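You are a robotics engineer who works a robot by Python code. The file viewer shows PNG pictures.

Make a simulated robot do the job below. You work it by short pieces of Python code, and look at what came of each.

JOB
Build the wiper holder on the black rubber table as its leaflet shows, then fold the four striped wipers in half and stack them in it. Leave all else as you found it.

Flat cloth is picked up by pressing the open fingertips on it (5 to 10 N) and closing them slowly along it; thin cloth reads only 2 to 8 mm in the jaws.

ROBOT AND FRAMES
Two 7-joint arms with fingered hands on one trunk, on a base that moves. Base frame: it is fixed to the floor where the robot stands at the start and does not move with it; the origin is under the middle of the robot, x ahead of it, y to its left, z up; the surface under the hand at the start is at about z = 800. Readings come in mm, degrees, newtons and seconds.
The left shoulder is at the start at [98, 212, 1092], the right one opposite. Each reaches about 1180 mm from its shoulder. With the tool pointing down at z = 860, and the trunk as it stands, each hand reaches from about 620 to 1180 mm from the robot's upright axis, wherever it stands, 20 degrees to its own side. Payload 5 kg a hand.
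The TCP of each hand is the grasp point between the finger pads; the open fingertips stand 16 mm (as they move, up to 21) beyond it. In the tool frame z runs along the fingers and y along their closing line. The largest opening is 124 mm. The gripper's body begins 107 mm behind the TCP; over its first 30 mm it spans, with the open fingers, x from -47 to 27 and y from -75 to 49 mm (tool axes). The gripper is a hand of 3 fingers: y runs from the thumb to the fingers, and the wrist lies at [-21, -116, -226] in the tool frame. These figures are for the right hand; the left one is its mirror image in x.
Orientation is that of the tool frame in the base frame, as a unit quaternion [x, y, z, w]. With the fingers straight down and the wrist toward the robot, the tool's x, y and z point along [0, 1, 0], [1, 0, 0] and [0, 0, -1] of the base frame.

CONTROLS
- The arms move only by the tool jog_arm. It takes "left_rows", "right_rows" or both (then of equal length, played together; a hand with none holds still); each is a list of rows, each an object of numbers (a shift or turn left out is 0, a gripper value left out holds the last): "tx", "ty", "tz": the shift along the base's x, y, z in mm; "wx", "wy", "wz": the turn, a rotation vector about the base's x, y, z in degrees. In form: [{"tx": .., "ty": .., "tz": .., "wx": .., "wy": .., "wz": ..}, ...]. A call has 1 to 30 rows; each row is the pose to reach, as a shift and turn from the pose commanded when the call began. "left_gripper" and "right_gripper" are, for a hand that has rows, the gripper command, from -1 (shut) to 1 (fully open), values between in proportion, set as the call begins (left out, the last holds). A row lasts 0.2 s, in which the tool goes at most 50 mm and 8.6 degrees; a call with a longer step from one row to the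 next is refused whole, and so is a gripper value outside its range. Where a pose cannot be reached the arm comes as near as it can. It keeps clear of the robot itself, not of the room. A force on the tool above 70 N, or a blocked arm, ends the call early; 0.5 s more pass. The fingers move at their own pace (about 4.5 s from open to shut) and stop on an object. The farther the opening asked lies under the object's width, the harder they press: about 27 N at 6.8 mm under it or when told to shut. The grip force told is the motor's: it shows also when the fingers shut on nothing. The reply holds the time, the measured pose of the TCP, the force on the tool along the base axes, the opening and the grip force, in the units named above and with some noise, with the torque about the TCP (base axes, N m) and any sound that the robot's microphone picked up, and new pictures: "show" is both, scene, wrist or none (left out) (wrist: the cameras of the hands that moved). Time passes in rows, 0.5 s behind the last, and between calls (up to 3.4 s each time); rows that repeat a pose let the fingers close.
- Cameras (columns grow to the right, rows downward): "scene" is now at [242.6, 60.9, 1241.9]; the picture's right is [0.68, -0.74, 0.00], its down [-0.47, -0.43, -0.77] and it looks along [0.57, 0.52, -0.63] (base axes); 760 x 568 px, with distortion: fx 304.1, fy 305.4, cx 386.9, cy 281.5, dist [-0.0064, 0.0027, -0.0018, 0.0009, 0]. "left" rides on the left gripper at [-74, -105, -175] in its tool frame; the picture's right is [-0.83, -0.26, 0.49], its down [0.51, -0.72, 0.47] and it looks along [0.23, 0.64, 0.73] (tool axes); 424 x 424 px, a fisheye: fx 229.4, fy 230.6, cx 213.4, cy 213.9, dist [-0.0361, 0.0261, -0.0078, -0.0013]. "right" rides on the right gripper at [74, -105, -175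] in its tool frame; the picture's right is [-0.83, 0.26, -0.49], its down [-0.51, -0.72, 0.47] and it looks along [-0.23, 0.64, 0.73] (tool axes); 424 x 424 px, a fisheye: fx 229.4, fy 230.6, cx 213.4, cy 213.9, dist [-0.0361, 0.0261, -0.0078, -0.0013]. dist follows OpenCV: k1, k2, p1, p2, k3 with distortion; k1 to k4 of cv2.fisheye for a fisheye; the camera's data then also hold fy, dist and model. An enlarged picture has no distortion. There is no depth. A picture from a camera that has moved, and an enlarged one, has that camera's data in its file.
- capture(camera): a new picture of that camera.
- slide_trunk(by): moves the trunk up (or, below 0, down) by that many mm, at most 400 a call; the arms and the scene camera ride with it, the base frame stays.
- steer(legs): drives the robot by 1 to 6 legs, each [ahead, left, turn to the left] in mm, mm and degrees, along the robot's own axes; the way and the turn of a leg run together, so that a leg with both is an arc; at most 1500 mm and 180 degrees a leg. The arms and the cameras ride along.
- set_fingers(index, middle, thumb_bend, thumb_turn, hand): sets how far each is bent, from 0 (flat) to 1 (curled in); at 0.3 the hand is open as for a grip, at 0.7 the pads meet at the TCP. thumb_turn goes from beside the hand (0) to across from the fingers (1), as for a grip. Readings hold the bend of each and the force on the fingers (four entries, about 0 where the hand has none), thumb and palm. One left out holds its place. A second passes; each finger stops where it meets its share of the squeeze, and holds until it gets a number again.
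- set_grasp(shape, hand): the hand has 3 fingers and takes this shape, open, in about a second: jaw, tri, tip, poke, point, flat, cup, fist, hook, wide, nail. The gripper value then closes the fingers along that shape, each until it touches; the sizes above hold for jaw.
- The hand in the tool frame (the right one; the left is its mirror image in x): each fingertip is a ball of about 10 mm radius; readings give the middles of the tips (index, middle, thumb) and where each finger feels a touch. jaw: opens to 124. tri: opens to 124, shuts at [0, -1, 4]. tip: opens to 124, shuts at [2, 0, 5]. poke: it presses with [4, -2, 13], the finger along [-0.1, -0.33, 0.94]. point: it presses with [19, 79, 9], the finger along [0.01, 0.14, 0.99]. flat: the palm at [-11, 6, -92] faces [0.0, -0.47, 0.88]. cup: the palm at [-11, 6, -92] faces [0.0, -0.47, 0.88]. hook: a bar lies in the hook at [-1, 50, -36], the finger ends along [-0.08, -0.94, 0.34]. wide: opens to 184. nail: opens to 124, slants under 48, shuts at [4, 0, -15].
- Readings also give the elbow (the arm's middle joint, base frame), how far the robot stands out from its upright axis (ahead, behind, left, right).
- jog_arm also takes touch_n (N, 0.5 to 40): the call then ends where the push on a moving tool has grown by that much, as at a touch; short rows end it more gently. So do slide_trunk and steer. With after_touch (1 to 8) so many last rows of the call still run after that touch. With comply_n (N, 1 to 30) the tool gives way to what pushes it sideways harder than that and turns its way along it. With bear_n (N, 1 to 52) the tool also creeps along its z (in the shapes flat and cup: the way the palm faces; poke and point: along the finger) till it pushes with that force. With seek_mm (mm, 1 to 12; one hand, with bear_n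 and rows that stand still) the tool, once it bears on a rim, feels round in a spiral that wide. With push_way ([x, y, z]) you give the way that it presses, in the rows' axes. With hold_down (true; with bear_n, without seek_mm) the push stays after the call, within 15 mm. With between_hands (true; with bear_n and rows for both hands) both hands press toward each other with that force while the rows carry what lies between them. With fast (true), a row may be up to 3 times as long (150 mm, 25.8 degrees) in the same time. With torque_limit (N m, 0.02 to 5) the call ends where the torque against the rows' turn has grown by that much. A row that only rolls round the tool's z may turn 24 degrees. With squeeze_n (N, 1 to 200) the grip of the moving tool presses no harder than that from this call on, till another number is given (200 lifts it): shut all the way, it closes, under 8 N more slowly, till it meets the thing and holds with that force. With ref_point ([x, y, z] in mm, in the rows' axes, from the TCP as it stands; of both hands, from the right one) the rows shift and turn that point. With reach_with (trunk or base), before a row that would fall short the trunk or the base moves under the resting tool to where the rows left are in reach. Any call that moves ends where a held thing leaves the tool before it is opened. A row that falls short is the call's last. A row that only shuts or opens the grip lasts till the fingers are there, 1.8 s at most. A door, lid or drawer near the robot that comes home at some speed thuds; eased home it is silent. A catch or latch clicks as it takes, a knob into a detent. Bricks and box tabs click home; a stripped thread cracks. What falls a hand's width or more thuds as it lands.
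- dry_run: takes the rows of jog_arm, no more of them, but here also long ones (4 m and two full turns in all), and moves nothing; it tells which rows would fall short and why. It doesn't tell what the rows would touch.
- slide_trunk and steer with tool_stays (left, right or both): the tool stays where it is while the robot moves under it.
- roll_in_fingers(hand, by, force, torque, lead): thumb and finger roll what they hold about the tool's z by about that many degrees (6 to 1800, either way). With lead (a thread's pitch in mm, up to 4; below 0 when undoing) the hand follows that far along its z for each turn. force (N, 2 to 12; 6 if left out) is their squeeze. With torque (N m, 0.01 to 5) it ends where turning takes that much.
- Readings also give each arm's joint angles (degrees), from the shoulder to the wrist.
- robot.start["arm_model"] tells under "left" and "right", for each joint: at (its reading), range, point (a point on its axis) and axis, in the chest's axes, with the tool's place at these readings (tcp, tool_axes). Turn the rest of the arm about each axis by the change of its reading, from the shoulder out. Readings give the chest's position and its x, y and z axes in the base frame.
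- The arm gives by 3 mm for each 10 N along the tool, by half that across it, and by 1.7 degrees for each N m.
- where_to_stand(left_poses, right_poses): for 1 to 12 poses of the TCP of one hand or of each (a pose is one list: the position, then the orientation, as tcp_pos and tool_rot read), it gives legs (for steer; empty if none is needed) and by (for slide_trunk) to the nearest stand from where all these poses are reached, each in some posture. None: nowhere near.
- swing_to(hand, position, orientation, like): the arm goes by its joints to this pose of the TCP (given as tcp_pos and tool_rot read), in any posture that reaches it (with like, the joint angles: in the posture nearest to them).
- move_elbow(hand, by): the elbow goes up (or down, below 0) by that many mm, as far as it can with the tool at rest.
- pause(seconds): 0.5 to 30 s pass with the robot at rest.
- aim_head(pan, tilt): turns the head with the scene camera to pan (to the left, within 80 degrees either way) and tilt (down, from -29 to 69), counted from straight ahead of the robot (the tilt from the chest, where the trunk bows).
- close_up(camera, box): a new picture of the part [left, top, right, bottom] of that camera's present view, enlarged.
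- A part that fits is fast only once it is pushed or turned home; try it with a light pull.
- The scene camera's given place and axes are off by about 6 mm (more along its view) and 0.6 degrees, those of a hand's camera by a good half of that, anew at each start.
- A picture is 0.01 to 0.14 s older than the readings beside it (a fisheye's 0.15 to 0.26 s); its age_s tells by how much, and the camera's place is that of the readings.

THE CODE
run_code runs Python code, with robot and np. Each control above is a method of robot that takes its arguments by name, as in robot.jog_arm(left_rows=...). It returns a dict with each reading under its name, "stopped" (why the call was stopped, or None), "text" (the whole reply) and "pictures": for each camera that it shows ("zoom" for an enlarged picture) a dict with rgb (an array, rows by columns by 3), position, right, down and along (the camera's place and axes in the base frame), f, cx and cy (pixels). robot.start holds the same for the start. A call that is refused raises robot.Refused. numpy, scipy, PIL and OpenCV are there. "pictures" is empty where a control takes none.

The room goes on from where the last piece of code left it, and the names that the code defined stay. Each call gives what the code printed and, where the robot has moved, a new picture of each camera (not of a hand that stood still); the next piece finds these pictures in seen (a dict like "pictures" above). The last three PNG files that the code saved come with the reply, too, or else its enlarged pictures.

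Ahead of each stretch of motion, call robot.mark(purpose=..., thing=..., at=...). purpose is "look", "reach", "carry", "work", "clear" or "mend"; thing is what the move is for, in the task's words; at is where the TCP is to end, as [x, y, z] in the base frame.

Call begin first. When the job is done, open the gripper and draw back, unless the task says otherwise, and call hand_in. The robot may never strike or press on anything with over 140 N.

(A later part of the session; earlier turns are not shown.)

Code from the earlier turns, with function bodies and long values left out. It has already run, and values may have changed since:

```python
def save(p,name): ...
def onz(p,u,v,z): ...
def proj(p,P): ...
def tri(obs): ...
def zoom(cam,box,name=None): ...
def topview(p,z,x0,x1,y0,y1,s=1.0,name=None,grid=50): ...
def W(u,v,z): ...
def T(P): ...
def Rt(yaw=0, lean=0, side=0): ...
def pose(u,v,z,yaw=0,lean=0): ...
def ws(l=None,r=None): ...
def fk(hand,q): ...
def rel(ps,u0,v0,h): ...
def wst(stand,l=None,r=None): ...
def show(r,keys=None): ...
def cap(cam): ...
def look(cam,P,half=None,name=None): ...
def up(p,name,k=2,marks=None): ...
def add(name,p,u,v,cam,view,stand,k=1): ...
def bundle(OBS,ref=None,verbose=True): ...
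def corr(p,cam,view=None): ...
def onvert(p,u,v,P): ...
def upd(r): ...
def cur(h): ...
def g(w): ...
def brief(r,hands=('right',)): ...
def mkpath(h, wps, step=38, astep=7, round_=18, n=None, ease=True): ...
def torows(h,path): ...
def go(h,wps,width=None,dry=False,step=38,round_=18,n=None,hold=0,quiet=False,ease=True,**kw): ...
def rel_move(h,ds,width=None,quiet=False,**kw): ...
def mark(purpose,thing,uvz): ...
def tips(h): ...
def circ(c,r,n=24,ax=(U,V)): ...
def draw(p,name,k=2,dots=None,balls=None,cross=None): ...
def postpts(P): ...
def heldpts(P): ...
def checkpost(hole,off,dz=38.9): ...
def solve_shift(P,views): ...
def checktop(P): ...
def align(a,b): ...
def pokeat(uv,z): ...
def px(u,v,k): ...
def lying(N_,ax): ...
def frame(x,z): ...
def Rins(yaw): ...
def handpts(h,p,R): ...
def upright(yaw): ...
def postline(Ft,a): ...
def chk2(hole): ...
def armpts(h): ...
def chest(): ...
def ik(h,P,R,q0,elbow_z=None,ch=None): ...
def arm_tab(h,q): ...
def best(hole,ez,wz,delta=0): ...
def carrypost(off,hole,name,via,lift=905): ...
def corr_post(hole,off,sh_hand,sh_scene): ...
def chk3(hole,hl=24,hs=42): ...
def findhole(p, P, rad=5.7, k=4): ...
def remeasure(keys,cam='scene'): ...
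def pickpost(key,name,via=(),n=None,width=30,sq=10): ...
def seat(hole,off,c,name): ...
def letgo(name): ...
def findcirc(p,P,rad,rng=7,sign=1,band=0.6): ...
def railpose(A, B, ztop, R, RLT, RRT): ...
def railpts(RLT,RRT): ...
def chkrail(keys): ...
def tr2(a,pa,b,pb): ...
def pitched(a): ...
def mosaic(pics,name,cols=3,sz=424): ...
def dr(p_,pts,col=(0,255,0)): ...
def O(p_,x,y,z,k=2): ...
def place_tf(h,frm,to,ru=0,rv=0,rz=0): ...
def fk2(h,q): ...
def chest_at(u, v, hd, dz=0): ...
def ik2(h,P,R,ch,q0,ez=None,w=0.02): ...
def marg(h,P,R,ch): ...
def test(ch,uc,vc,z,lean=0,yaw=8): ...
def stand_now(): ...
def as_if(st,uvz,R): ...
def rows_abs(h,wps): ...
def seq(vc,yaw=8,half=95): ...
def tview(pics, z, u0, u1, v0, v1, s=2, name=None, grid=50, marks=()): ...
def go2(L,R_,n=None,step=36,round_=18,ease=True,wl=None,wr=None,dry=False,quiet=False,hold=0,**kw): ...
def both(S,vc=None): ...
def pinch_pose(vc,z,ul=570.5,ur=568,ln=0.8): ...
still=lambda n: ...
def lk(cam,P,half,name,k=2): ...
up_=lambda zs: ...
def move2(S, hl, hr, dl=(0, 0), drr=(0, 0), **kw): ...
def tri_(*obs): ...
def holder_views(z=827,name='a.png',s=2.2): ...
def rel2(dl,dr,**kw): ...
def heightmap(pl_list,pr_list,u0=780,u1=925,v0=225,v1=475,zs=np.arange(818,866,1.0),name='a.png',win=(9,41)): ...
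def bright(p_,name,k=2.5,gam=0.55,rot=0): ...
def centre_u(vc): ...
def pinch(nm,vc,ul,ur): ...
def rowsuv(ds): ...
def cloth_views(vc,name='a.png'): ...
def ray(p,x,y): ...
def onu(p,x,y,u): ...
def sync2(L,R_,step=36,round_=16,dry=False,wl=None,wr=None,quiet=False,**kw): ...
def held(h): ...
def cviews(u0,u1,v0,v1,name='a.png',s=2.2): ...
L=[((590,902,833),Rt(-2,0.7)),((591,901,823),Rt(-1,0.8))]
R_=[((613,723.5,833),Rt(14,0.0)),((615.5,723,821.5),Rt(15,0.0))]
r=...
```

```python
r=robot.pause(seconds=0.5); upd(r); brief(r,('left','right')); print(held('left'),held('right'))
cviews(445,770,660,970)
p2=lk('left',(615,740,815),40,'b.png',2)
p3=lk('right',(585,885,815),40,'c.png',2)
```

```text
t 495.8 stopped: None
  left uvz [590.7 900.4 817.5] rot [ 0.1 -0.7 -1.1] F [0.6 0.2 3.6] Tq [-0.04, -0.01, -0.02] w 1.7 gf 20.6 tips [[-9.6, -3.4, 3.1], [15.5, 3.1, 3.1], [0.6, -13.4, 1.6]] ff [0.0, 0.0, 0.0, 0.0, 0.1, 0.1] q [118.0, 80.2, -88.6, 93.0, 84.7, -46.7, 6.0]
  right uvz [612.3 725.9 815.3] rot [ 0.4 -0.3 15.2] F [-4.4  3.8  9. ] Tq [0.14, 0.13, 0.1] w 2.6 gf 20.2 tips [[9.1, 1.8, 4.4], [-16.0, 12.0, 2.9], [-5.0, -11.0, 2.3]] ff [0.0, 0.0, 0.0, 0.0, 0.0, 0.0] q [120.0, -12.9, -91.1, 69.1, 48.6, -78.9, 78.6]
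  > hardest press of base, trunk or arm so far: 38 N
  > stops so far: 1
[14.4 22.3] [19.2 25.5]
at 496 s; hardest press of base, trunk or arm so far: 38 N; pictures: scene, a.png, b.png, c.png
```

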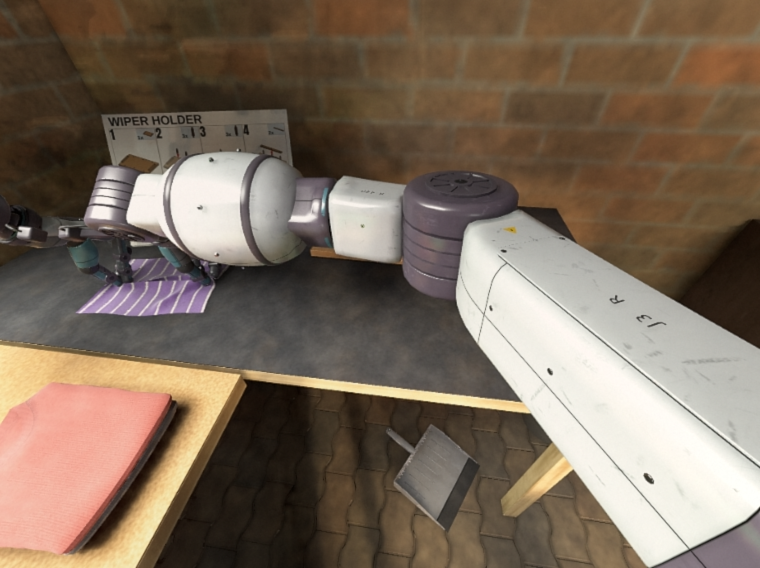

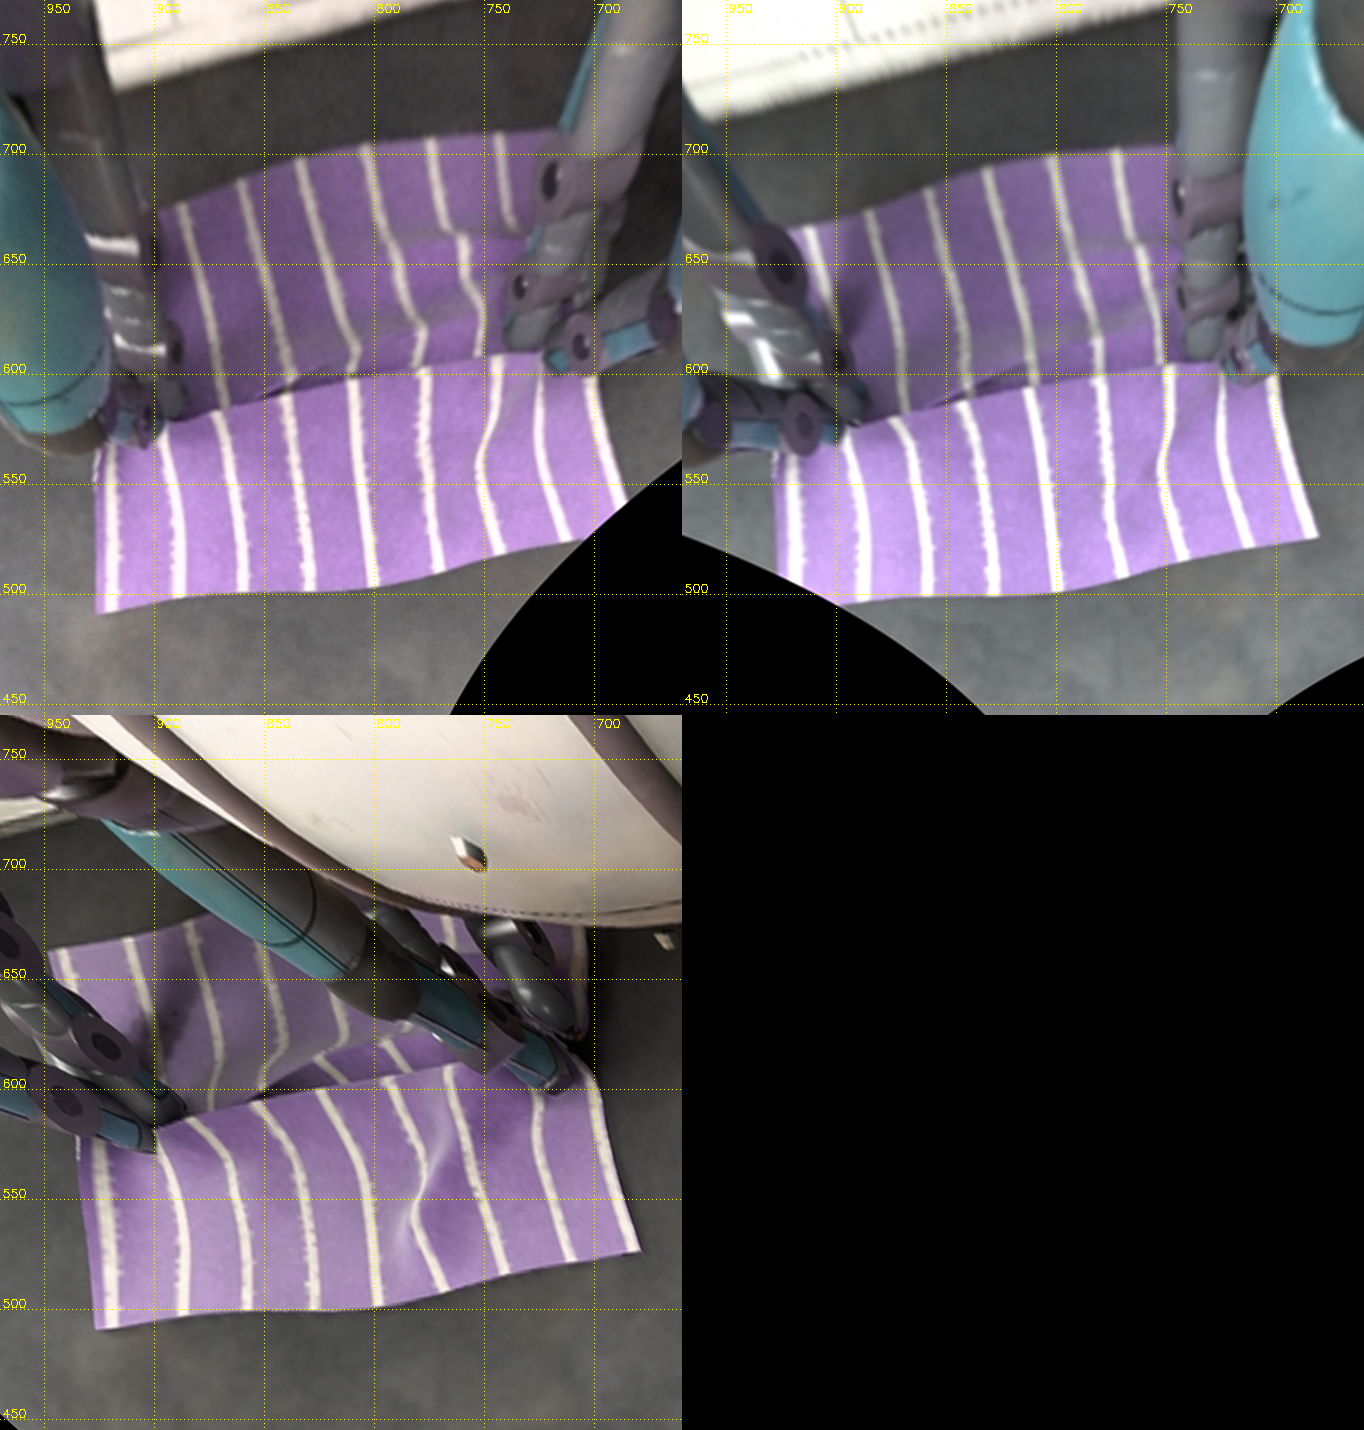

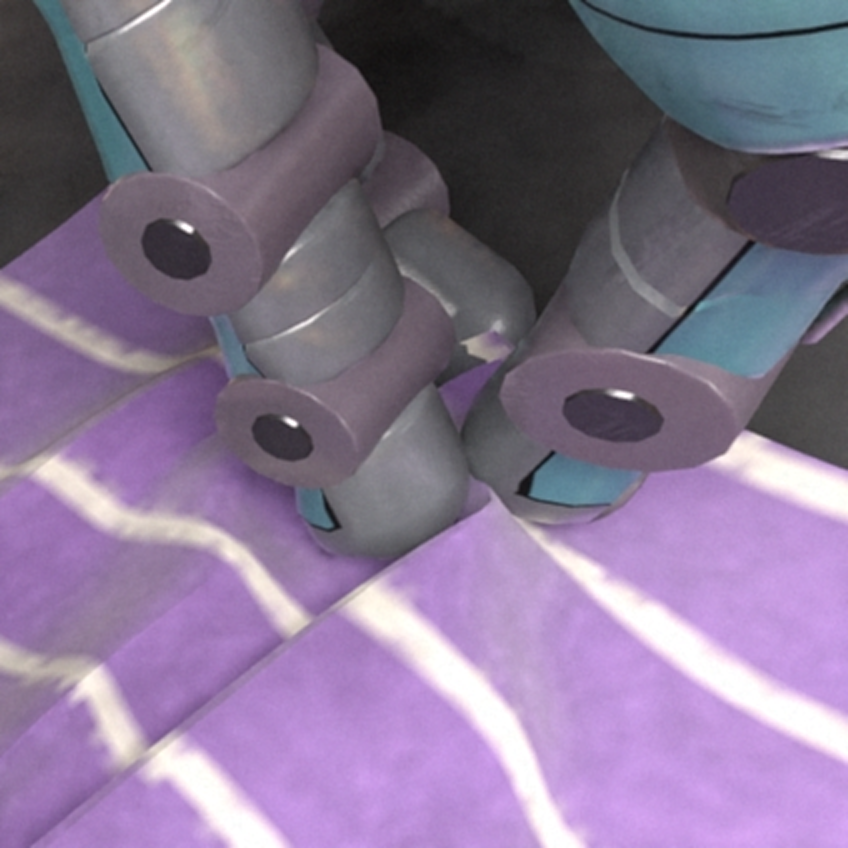

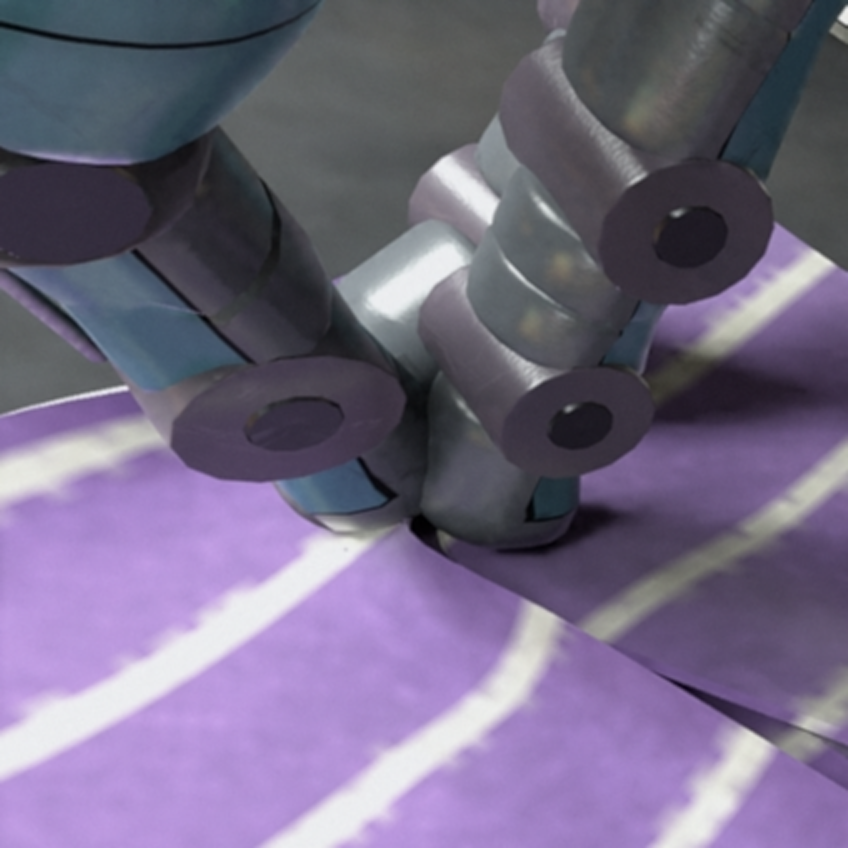

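```python
mark('carry','purple wiper',(591,901,845))
r=rel2([(0,0,2),(0,0,5),(0,0,9),(0,0,15),(0,0,21),(0,0,26)],[(-1,1,2),(-2,2,5),(-2,2,9),(-2,2,15),(-2,2,21),(-2,2,27)]); brief(r,('left','right'))
print(held('left'),held('right'))
cviews(445,770,660,970)
p2=lk('left',(615,740,825),40,'b.png',2)
p3=lk('right',(585,885,825),40,'c.png',2)
```

```text
t 497.5 stopped: None
  left uvz [591.2 901.  841.1] rot [ 0.  -0.6 -1.2] F [-0.4 -0.   0. ] Tq [0.0, -0.08, 0.0] w 1.7 gf 20.2 tips [[-9.6, -3.4, 3.1], [15.5, 3.1, 3.1], [2.0, -13.8, 0.7]] ff [0.1, 0.0, 0.0, 0.0, 0.0, 0.0] q [119.1, 80.5, -86.8, 93.3, 85.3, -49.5, 5.6]
  right uvz [613.4 725.6 837.4] rot [-0.2 -0.1 14.9] F [ 0.2 -0.1  0.1] Tq [0.01, 0.05, 0.05] w 2.6 gf 19.9 tips [[9.3, 2.8, 4.7], [-16.3, 12.7, 2.2], [-4.9, -9.5, 2.3]] ff [0.0, 0.0, 0.1, 0.1, 0.0, 0.1] q [121.2, -13.0, -89.6, 69.2, 49.5, -80.8, 77.7]
  > left joints allow a turn about the tool's z of: [160.0, -90.0]
  > right joints allow a turn about the tool's z of: [30.0, -110.0]
  > hardest press of base, trunk or arm so far: 38 N
  > stops so far: 1
[15.8 21.8] [18.9 25. ]
at 498 s; hardest press of base, trunk or arm so far: 38 N; pictures: scene, right, left, a.png, b.png, c.png
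```

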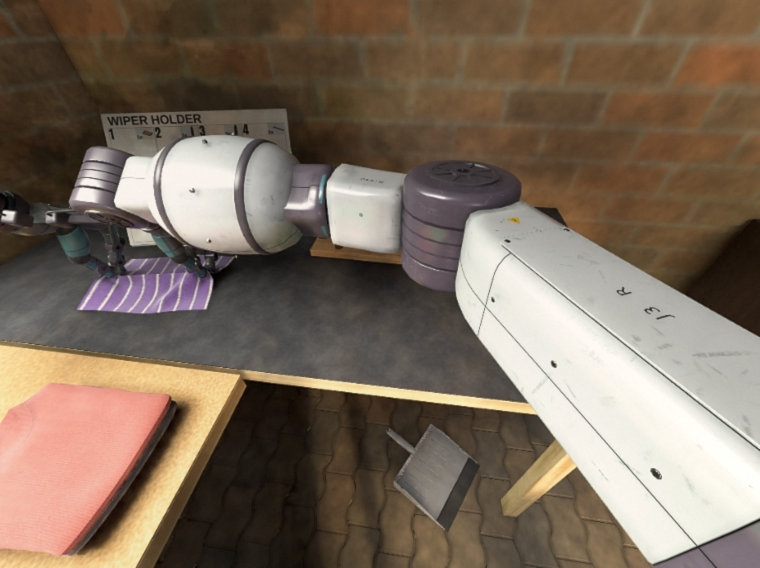

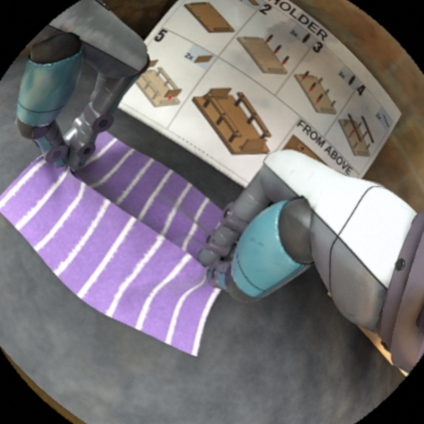

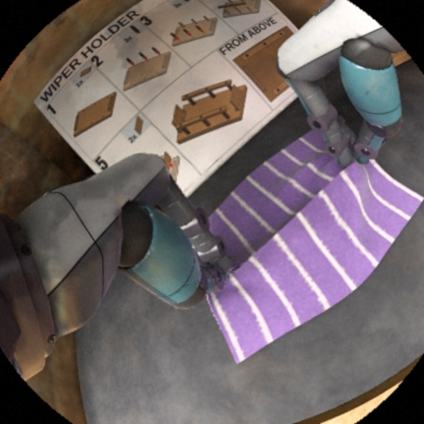

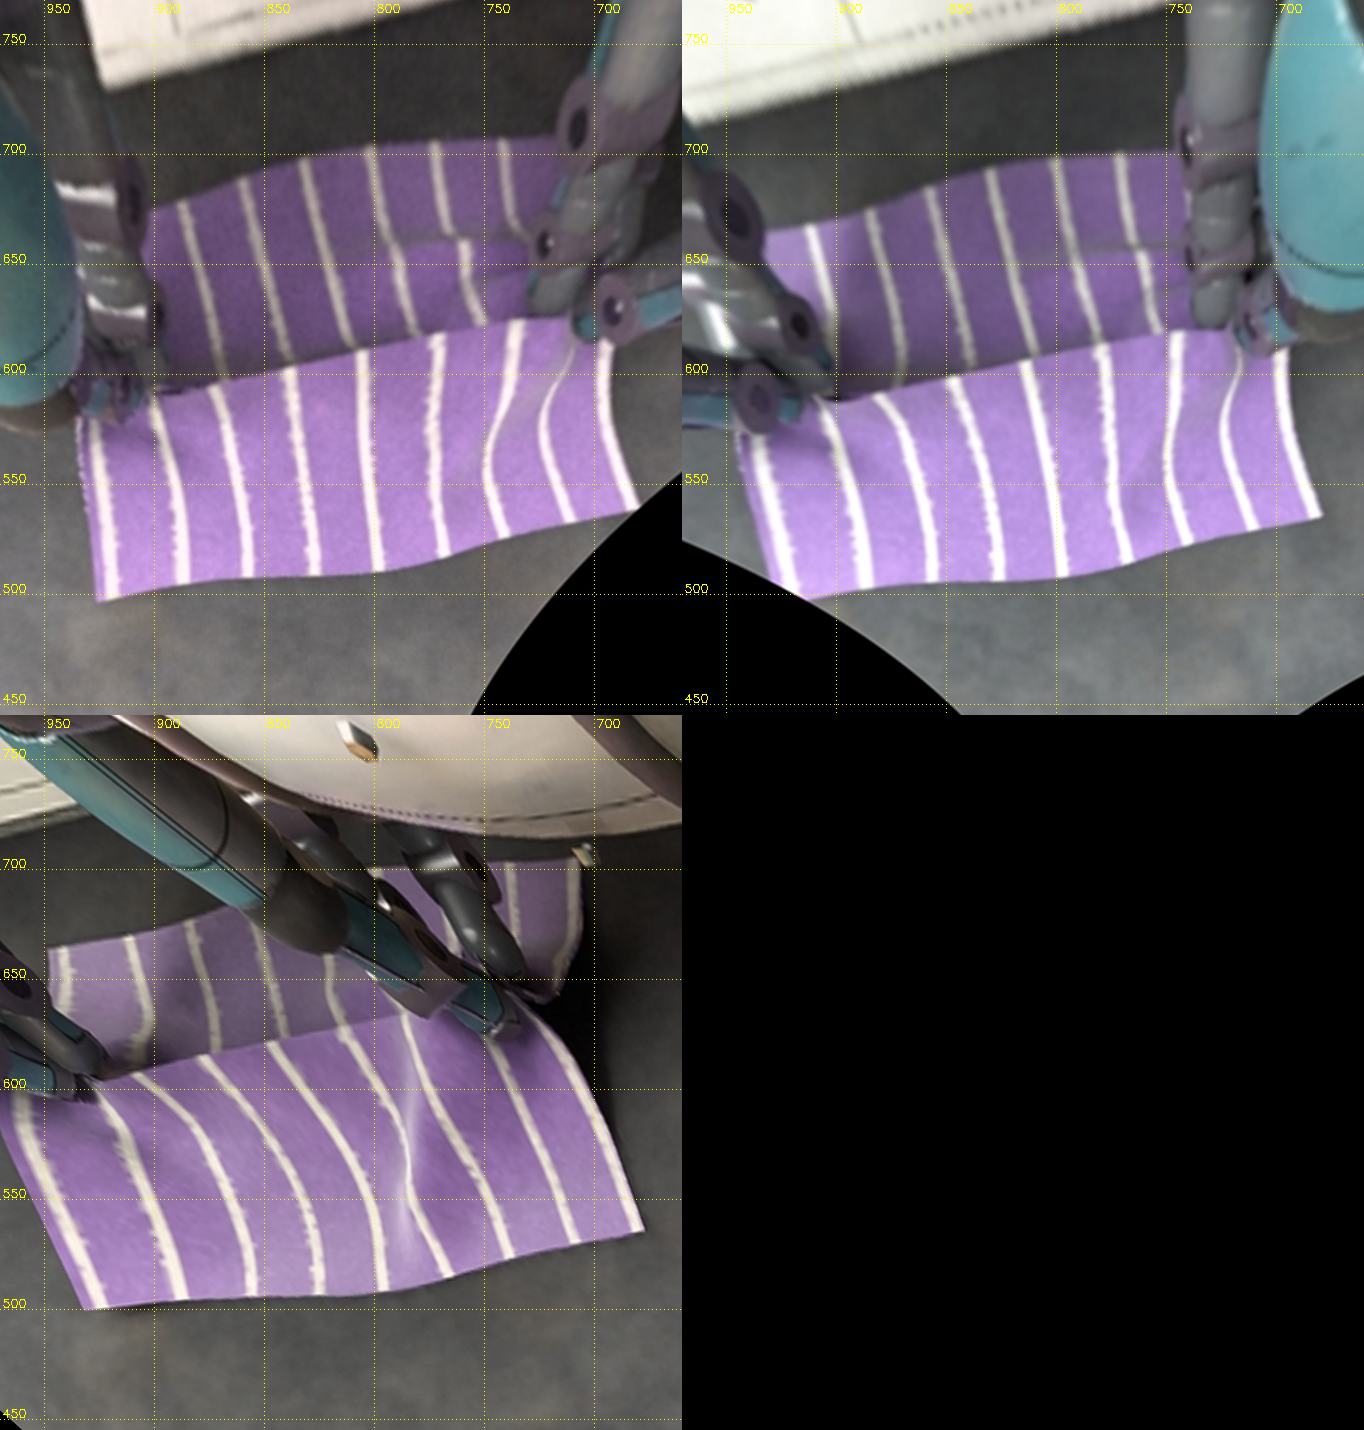

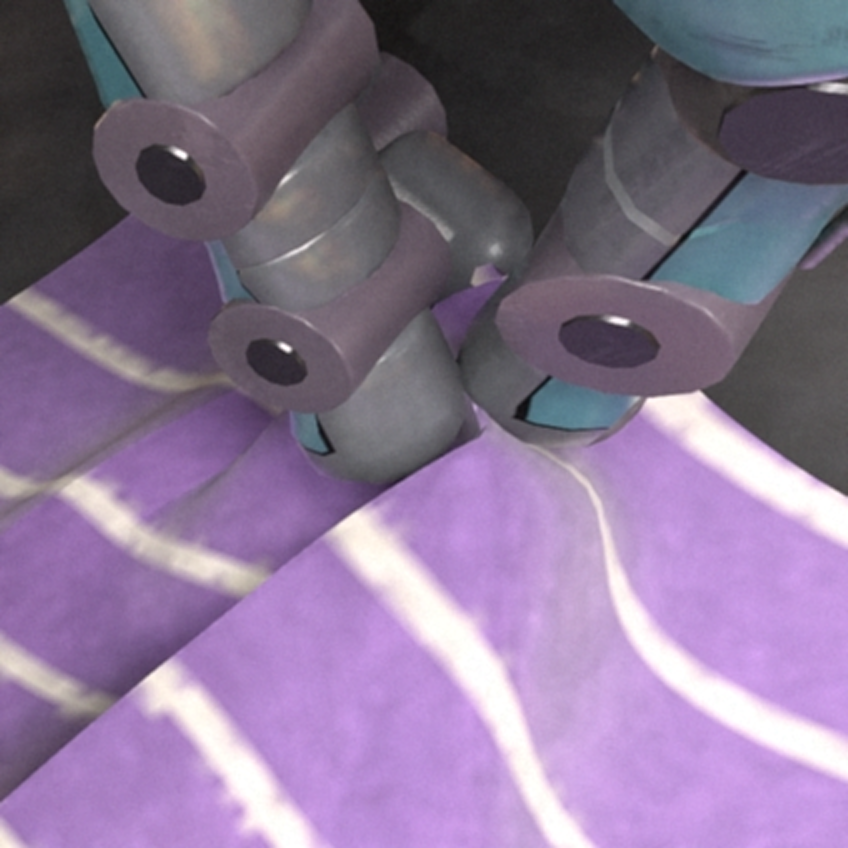

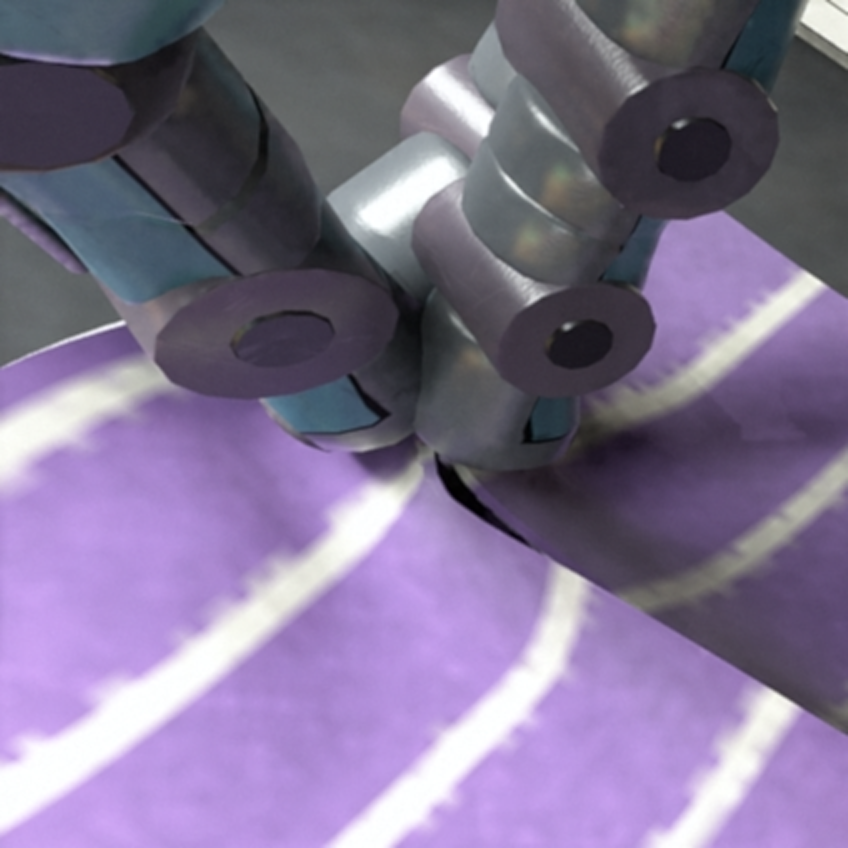

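```python
pl=corr(cap('left'),'left'); pr=corr(cap('right'),'right')
Zm,q_,us,vs=heightmap(pl,pr,495,715,735,895,zs=np.arange(794,845,1.0),win=(5,35))
vi=[np.argmin(abs(vs-v)) for v in (880,860,835,810,785,760)]
print('   v',vs[vi].round())
for u in range(705,500,-5):
    i=np.argmin(abs(us-u)); print(u,Zm[i,vi],q_[i,vi].round(1))
p1=lk('scene',(620,715,815),35,'a.png',1)
p2=lk('left',(620,790,815),70,'b.png',2)
p3=lk('right',(605,830,815),70,'c.png',2)
```

```text
v [880. 860. 835. 810. 785. 760.]
705 [819. 844. 794. 797. 799. 800.] [0.5 0.3 0.8 1.  1.  0.9]
700 [824. 794. 797. 800. 800. 799.] [0.3 0.7 1.  1.  1.  1. ]
695 [827. 797. 799. 801. 801. 800.] [0.3 0.8 1.  1.  1.  1. ]
690 [794. 797. 800. 799. 801. 802.] [0.8 1.  1.  1.  1.  1. ]
685 [794. 799. 800. 800. 801. 803.] [0.9 1.  1.  1.  1.  1. ]
680 [798. 799. 800. 802. 801. 802.] [1. 1. 1. 1. 1. 1.]
675 [800. 799. 800. 799. 802. 802.] [1. 1. 1. 1. 1. 1.]
670 [798. 799. 800. 802. 802. 803.] [1. 1. 1. 1. 1. 1.]
665 [799. 798. 800. 800. 803. 805.] [1. 1. 1. 1. 1. 1.]
660 [799. 799. 801. 802. 806. 809.] [1.  1.  1.  1.  1.  0.8]
655 [799. 800. 800. 803. 809. 813.] [1.  1.  1.  1.  0.9 0.7]
650 [799. 801. 801. 803. 810. 811.] [1.  1.  1.  1.  1.  0.9]
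645 [798. 798. 801. 804. 810. 809.] [1. 1. 1. 1. 1. 1.]
640 [800. 800. 800. 805. 806. 807.] [1.  1.  1.  1.  1.  0.9]
635 [798. 800. 801. 803. 805. 807.] [1. 1. 1. 1. 1. 1.]
630 [800. 800. 800. 802. 804. 809.] [1. 1. 1. 1. 1. 1.]
625 [800. 801. 800. 802. 803. 813.] [1. 1. 1. 1. 1. 1.]
620 [801. 802. 801. 802. 804. 816.] [1.  1.  1.  1.  0.9 1. ]
615 [801. 800. 801. 804. 810. 819.] [1.  1.  1.  0.9 0.5 0.9]
610 [802. 803. 804. 809. 814. 827.] [ 0.9  1.   0.9  0.9 -0.1  0.4]
605 [805. 805. 806. 814. 818. 824.] [0.9 0.9 0.9 0.8 0.4 0.5]
600 [807. 809. 811. 820. 827. 829.] [0.9 0.8 0.8 0.9 0.9 1. ]
595 [810. 812. 816. 825. 830. 830.] [0.8 0.9 0.5 0.8 1.  1. ]
590 [823. 818. 823. 830. 822. 827.] [0.7 0.8 0.7 1.  1.  1. ]
585 [831. 818. 828. 825. 818. 826.] [0.8 0.6 1.  1.  1.  1. ]
580 [824. 826. 823. 819. 816. 824.] [0.7 0.9 1.  1.  1.  1. ]
575 [821. 822. 817. 814. 810. 818.] [0.9 1.  1.  1.  1.  1. ]
570 [818. 813. 812. 811. 810. 811.] [1. 1. 1. 1. 1. 1.]
565 [817. 810. 810. 806. 810. 809.] [1. 1. 1. 1. 1. 1.]
560 [816. 809. 808. 807. 810. 808.] [1.  1.  1.  1.  1.  0.9]
555 [816. 808. 805. 804. 808. 807.] [1.  1.  1.  1.  1.  0.9]
550 [815. 805. 804. 803. 811. 807.] [1.  1.  1.  1.  1.  0.9]
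545 [815. 806. 802. 801. 809. 807.] [1.  1.  1.  1.  1.  0.9]
540 [812. 803. 802. 801. 811. 808.] [1.  1.  1.  1.  1.  0.9]
535 [812. 803. 802. 801. 806. 806.] [1. 1. 1. 1. 1. 1.]
530 [808. 802. 802. 800. 800. 808.] [1.  1.  1.  1.  0.9 1. ]
525 [807. 801. 800. 801. 802. 806.] [1. 1. 1. 1. 1. 1.]
520 [805. 800. 800. 801. 803. 803.] [1.  1.  1.  1.  1.  0.9]
515 [804. 800. 801. 801. 802. 804.] [1.  1.  1.  1.  1.  0.6]
510 [803. 800. 800. 802. 802. 806.] [1.  1.  1.  0.9 0.5 0.3]
505 [804. 808. 809. 797. 830. 805.] [0.9 0.3 0.3 0.2 0.4 0.4]
at 498 s; hardest press of base, trunk or arm so far: 38 N; pictures: a.png, b.png, c.png
```

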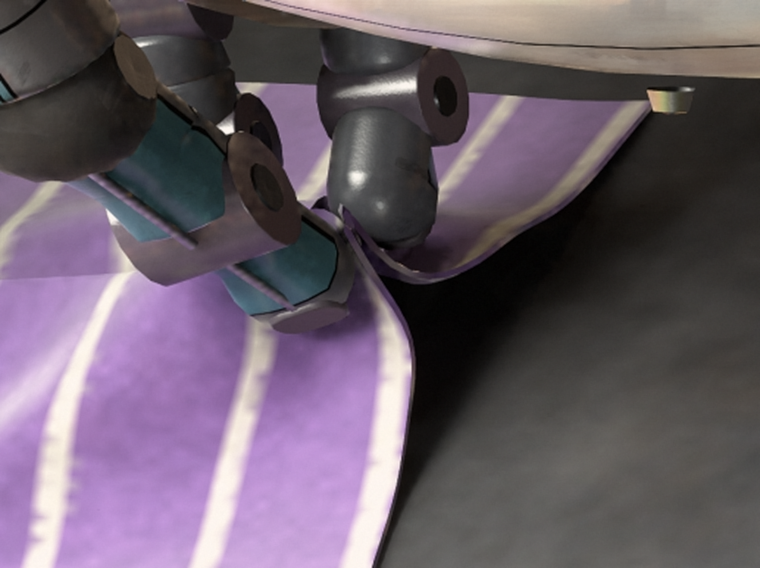

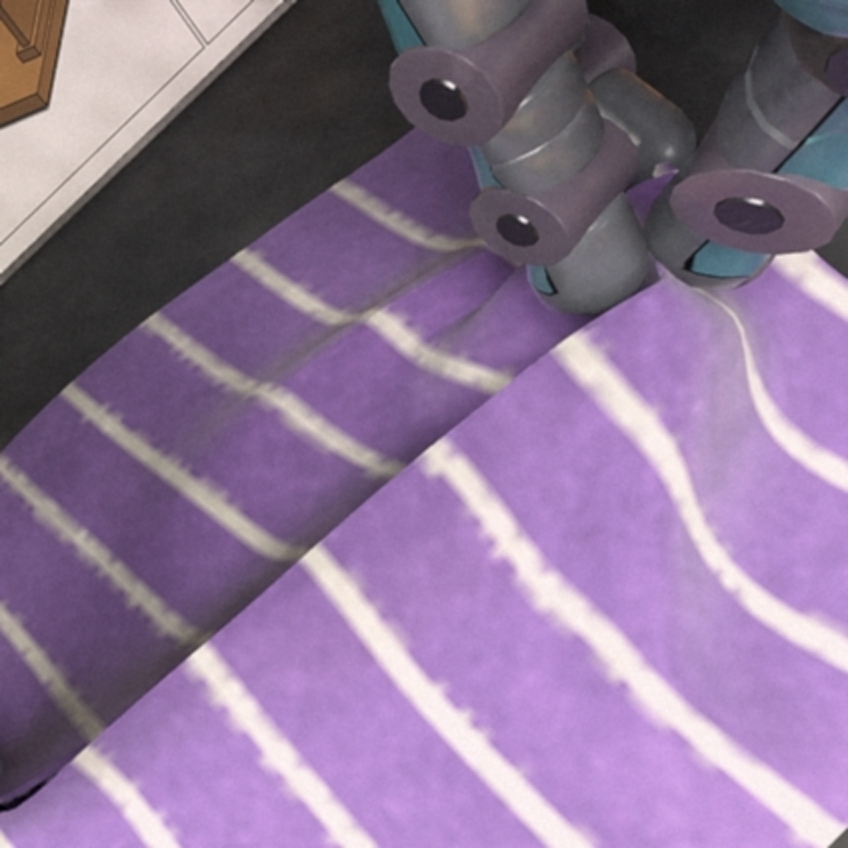

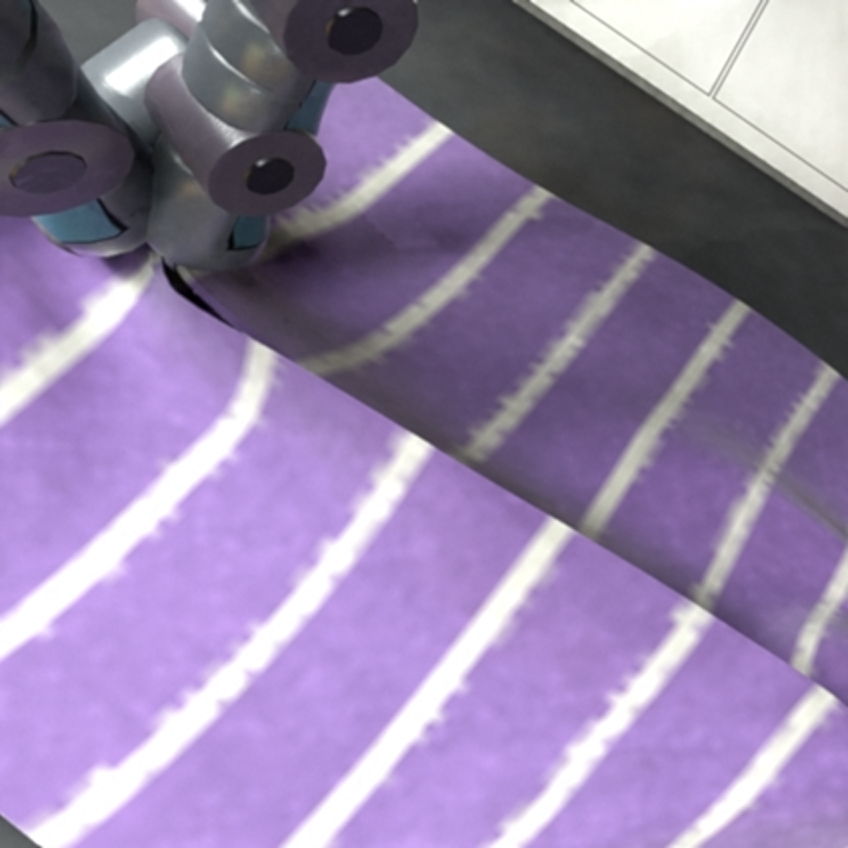

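```python
ps=corr(look('scene',W(330,760,830),150),'scene')
tview(ps,830,205,480,510,1000,2,'a.png',grid=50)
L=[((591,901,846),Rt(-1,0.6)),((585,901,853),Rt(-1,0.6)),((540,897,845),Rt(-2,0.3)),((533,896,823),Rt(-2,0.2)),((452,897,818),Rt(-2,0.2))]
R_=[((613,725,843),Rt(15,0.1)),((608,724,853),Rt(15,0)),((569,714,845),Rt(14,-0.4)),((563,713,821.5),Rt(14,-0.5)),((472,709,817),Rt(14,-0.5))]
sync2(L,R_,step=20,round_=5,dry=True)
```

```text
11 every row is in reach
left fingertips at the last pose, as now bent (base frame): [[279.0, 954.0, 815.0], [282.0, 980.0, 815.0], [268.0, 965.0, 817.0]]
right fingertips at the last pose, as now bent (base frame): [[334.0, 792.0, 812.0], [353.0, 774.0, 814.0], [328.0, 774.0, 815.0]]
[590. 901. 846.] [612. 725. 844.]
[580. 901. 852.] [604. 723. 852.]
[562. 899. 849.] [588. 719. 849.]
[543. 897. 845.] [572. 715. 845.]
[535. 896. 830.] [565. 713. 829.]
[523. 896. 822.] [551. 712. 821.]
[505. 896. 821.] [532. 712. 820.]
[488. 897. 820.] [513. 711. 819.]
[471. 897. 819.] [493. 710. 818.]
[458. 897. 818.] [479. 709. 817.]
[452. 897. 818.] [472. 709. 817.]
at 498 s; hardest press of base, trunk or arm so far: 38 N; pictures: scene, a.png
```

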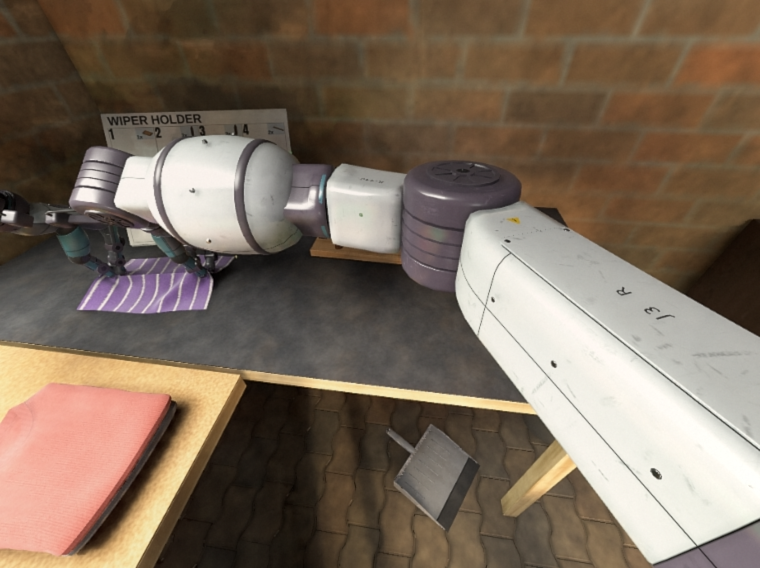

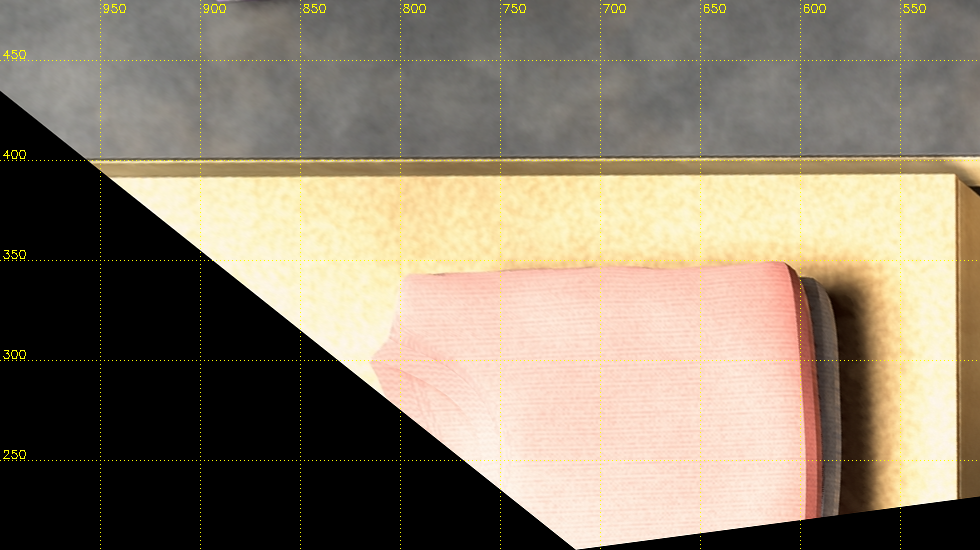

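```python
mark('mend','purple wiper',(452,897,818))
r=rel2([(0,0,0),(0,0,0),(0,0,1),(0,0,5)],[(0,0,0),(0,0,0),(0,0,2),(0,0,8)],left_gripper=g(16),right_gripper=g(16))
L=[((586,901,854),Rt(-1,0.6)),((540,897,846),Rt(-2,0.3)),((533,896,825),Rt(-2,0.2))]
R_=[((608,724,854),Rt(15,0)),((569,714,846),Rt(14,-0.4)),((563,713,823),Rt(14,-0.5))]
r=sync2(L,R_,step=18,round_=5,quiet=True)
r=robot.jog_arm(left_rows=still(5),right_rows=still(5),bear_n=6.5); upd(r); brief(r,('left','right'))
cviews(415,740,660,970)
```

```text
elbows [ -24.  934. 1093.] [ 471.  222. 1059.]
t 502.9 stopped: None
  left uvz [532.7 896.1 819.2] rot [-0.2 -0.3 -1.7] F [-0.8  0.9  7.4] Tq [0.0, 0.11, 0.0] w 15.5 gf 0.0 tips [[-8.7, 17.4, 5.7], [15.2, 17.9, 4.6], [-0.2, -17.8, 3.4]] ff [0.0, 0.0, 0.0, 0.0, 0.5, 0.1] q [115.7, 87.0, -86.6, 100.4, 85.0, -46.7, 5.8]
  right uvz [563.  713.2 816.5] rot [ 0.1  0.4 14. ] F [1.9 0.4 5.4] Tq [0.05, -0.02, 0.11] w 16.5 gf 0.0 tips [[8.6, 17.3, 5.6], [-15.5, 17.9, 5.3], [-0.3, -18.7, 2.7]] ff [0.1, 0.0, 0.0, 0.1, 0.0, 0.0] q [119.9, -11.5, -91.1, 77.4, 48.3, -84.3, 84.6]
  > left joints allow a turn about the tool's z of: [170.0, -100.0]
  > right joints allow a turn about the tool's z of: [40.0, -130.0]
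  > hardest press of base, trunk or arm so far: 38 N
  > stops so far: 1
at 503 s; hardest press of base, trunk or arm so far: 38 N; pictures: scene, right, left, a.png
```

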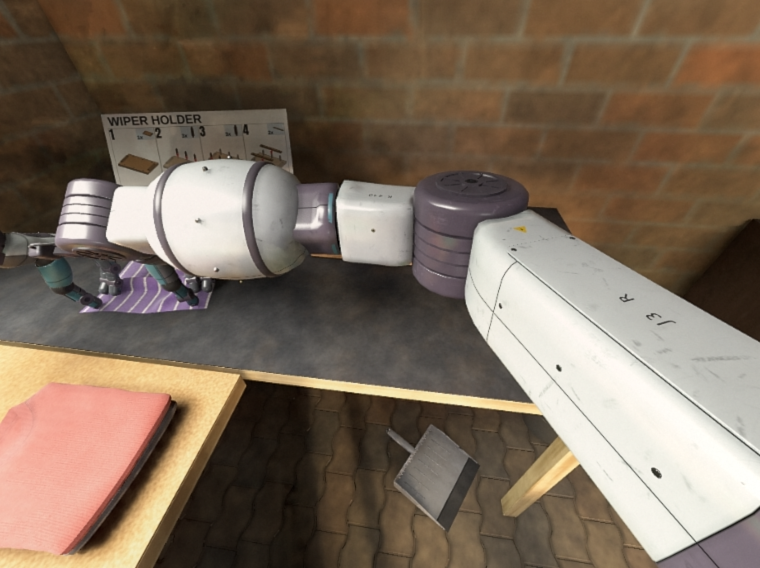

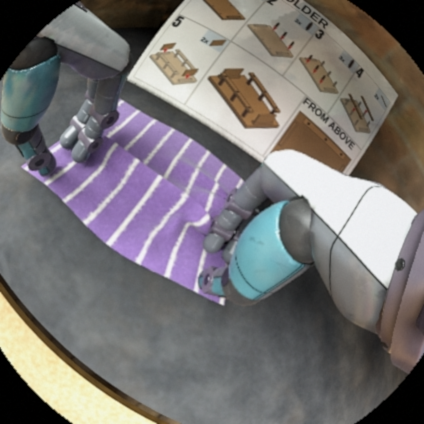

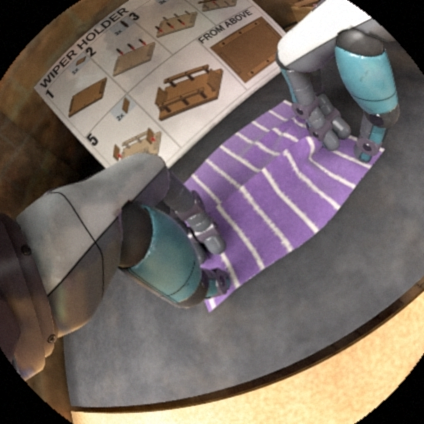

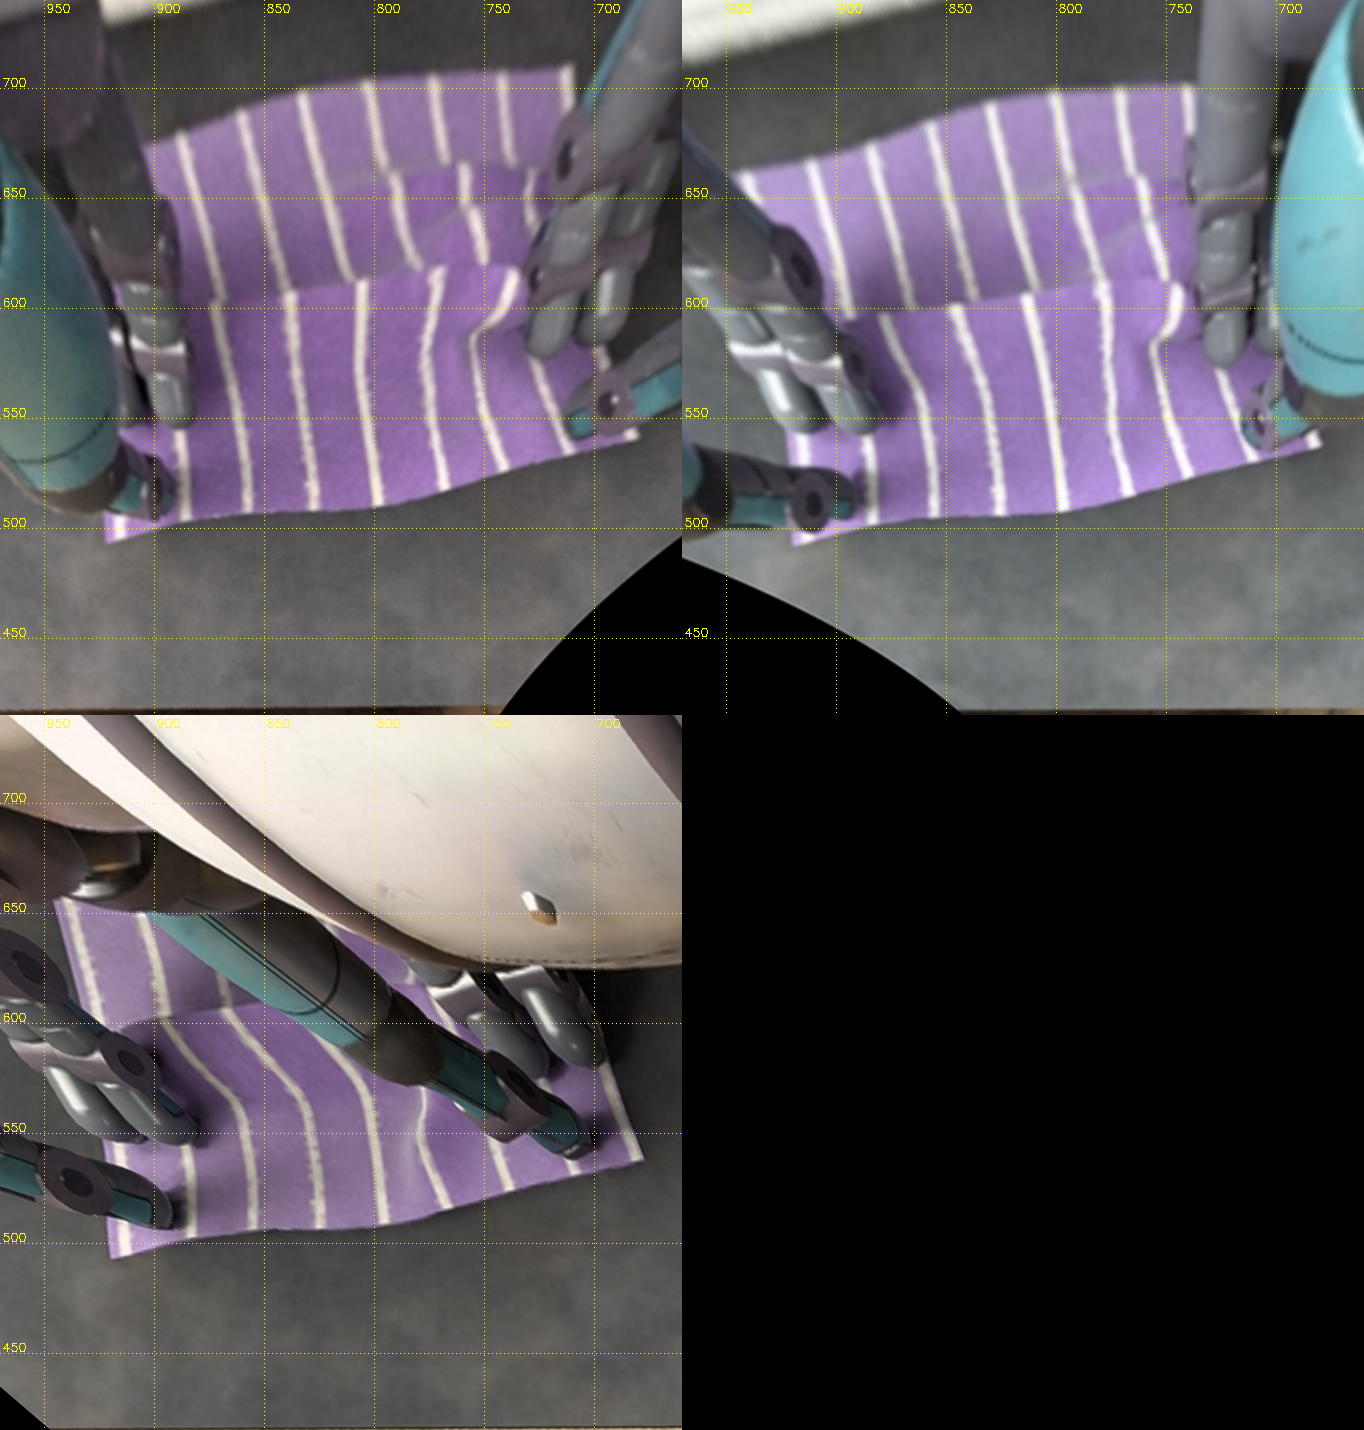

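```python
fr=[0.03,0.09,0.18,0.28,0.38,0.48,0.58,0.68,0.78,0.87,0.94,0.98,1.0]
r=robot.jog_arm(left_rows=rowsuv([(-78*f,1*f,0,0.9) for f in fr]),right_rows=rowsuv([(-88*f,-3*f,0,0.5) for f in fr]),bear_n=6); upd(r); brief(r,('left','right'))
cviews(405,730,660,970)
```

```text
t 506.0 stopped: None
  left uvz [456.1 897.  818.9] rot [-0.1  0.1 -1.9] F [2.2 0.2 4.3] Tq [0.04, -0.13, -0.02] w 16.2 gf 0.2 tips [[-7.2, 15.8, 4.2], [15.2, 17.9, 4.6], [-0.3, -18.0, 3.0]] ff [0.0, 0.1, 0.0, 0.1, 0.3, 0.0] q [113.1, 96.0, -85.6, 108.5, 85.9, -45.3, 4.8]
  right uvz [475.5 710.2 816.1] rot [ 0.1  0.6 14.2] F [ 2.5 -0.3  5.4] Tq [0.08, 0.04, 0.04] w 15.8 gf 0.1 tips [[9.0, 17.5, 5.8], [-14.8, 15.3, 4.0], [0.2, -18.3, 3.1]] ff [4.6, 0.0, 0.0, 0.1, 0.2, 0.0] q [118.2, -12.4, -90.5, 87.4, 46.5, -92.2, 92.1]
  > left joints allow a turn about the tool's z of: [180.0, -160.0]
  > right joints allow a turn about the tool's z of: [40.0, -150.0]
  > hardest press of base, trunk or arm so far: 38 N
  > stops so far: 1
at 506 s; hardest press of base, trunk or arm so far: 38 N; pictures: scene, right, left, a.png
```

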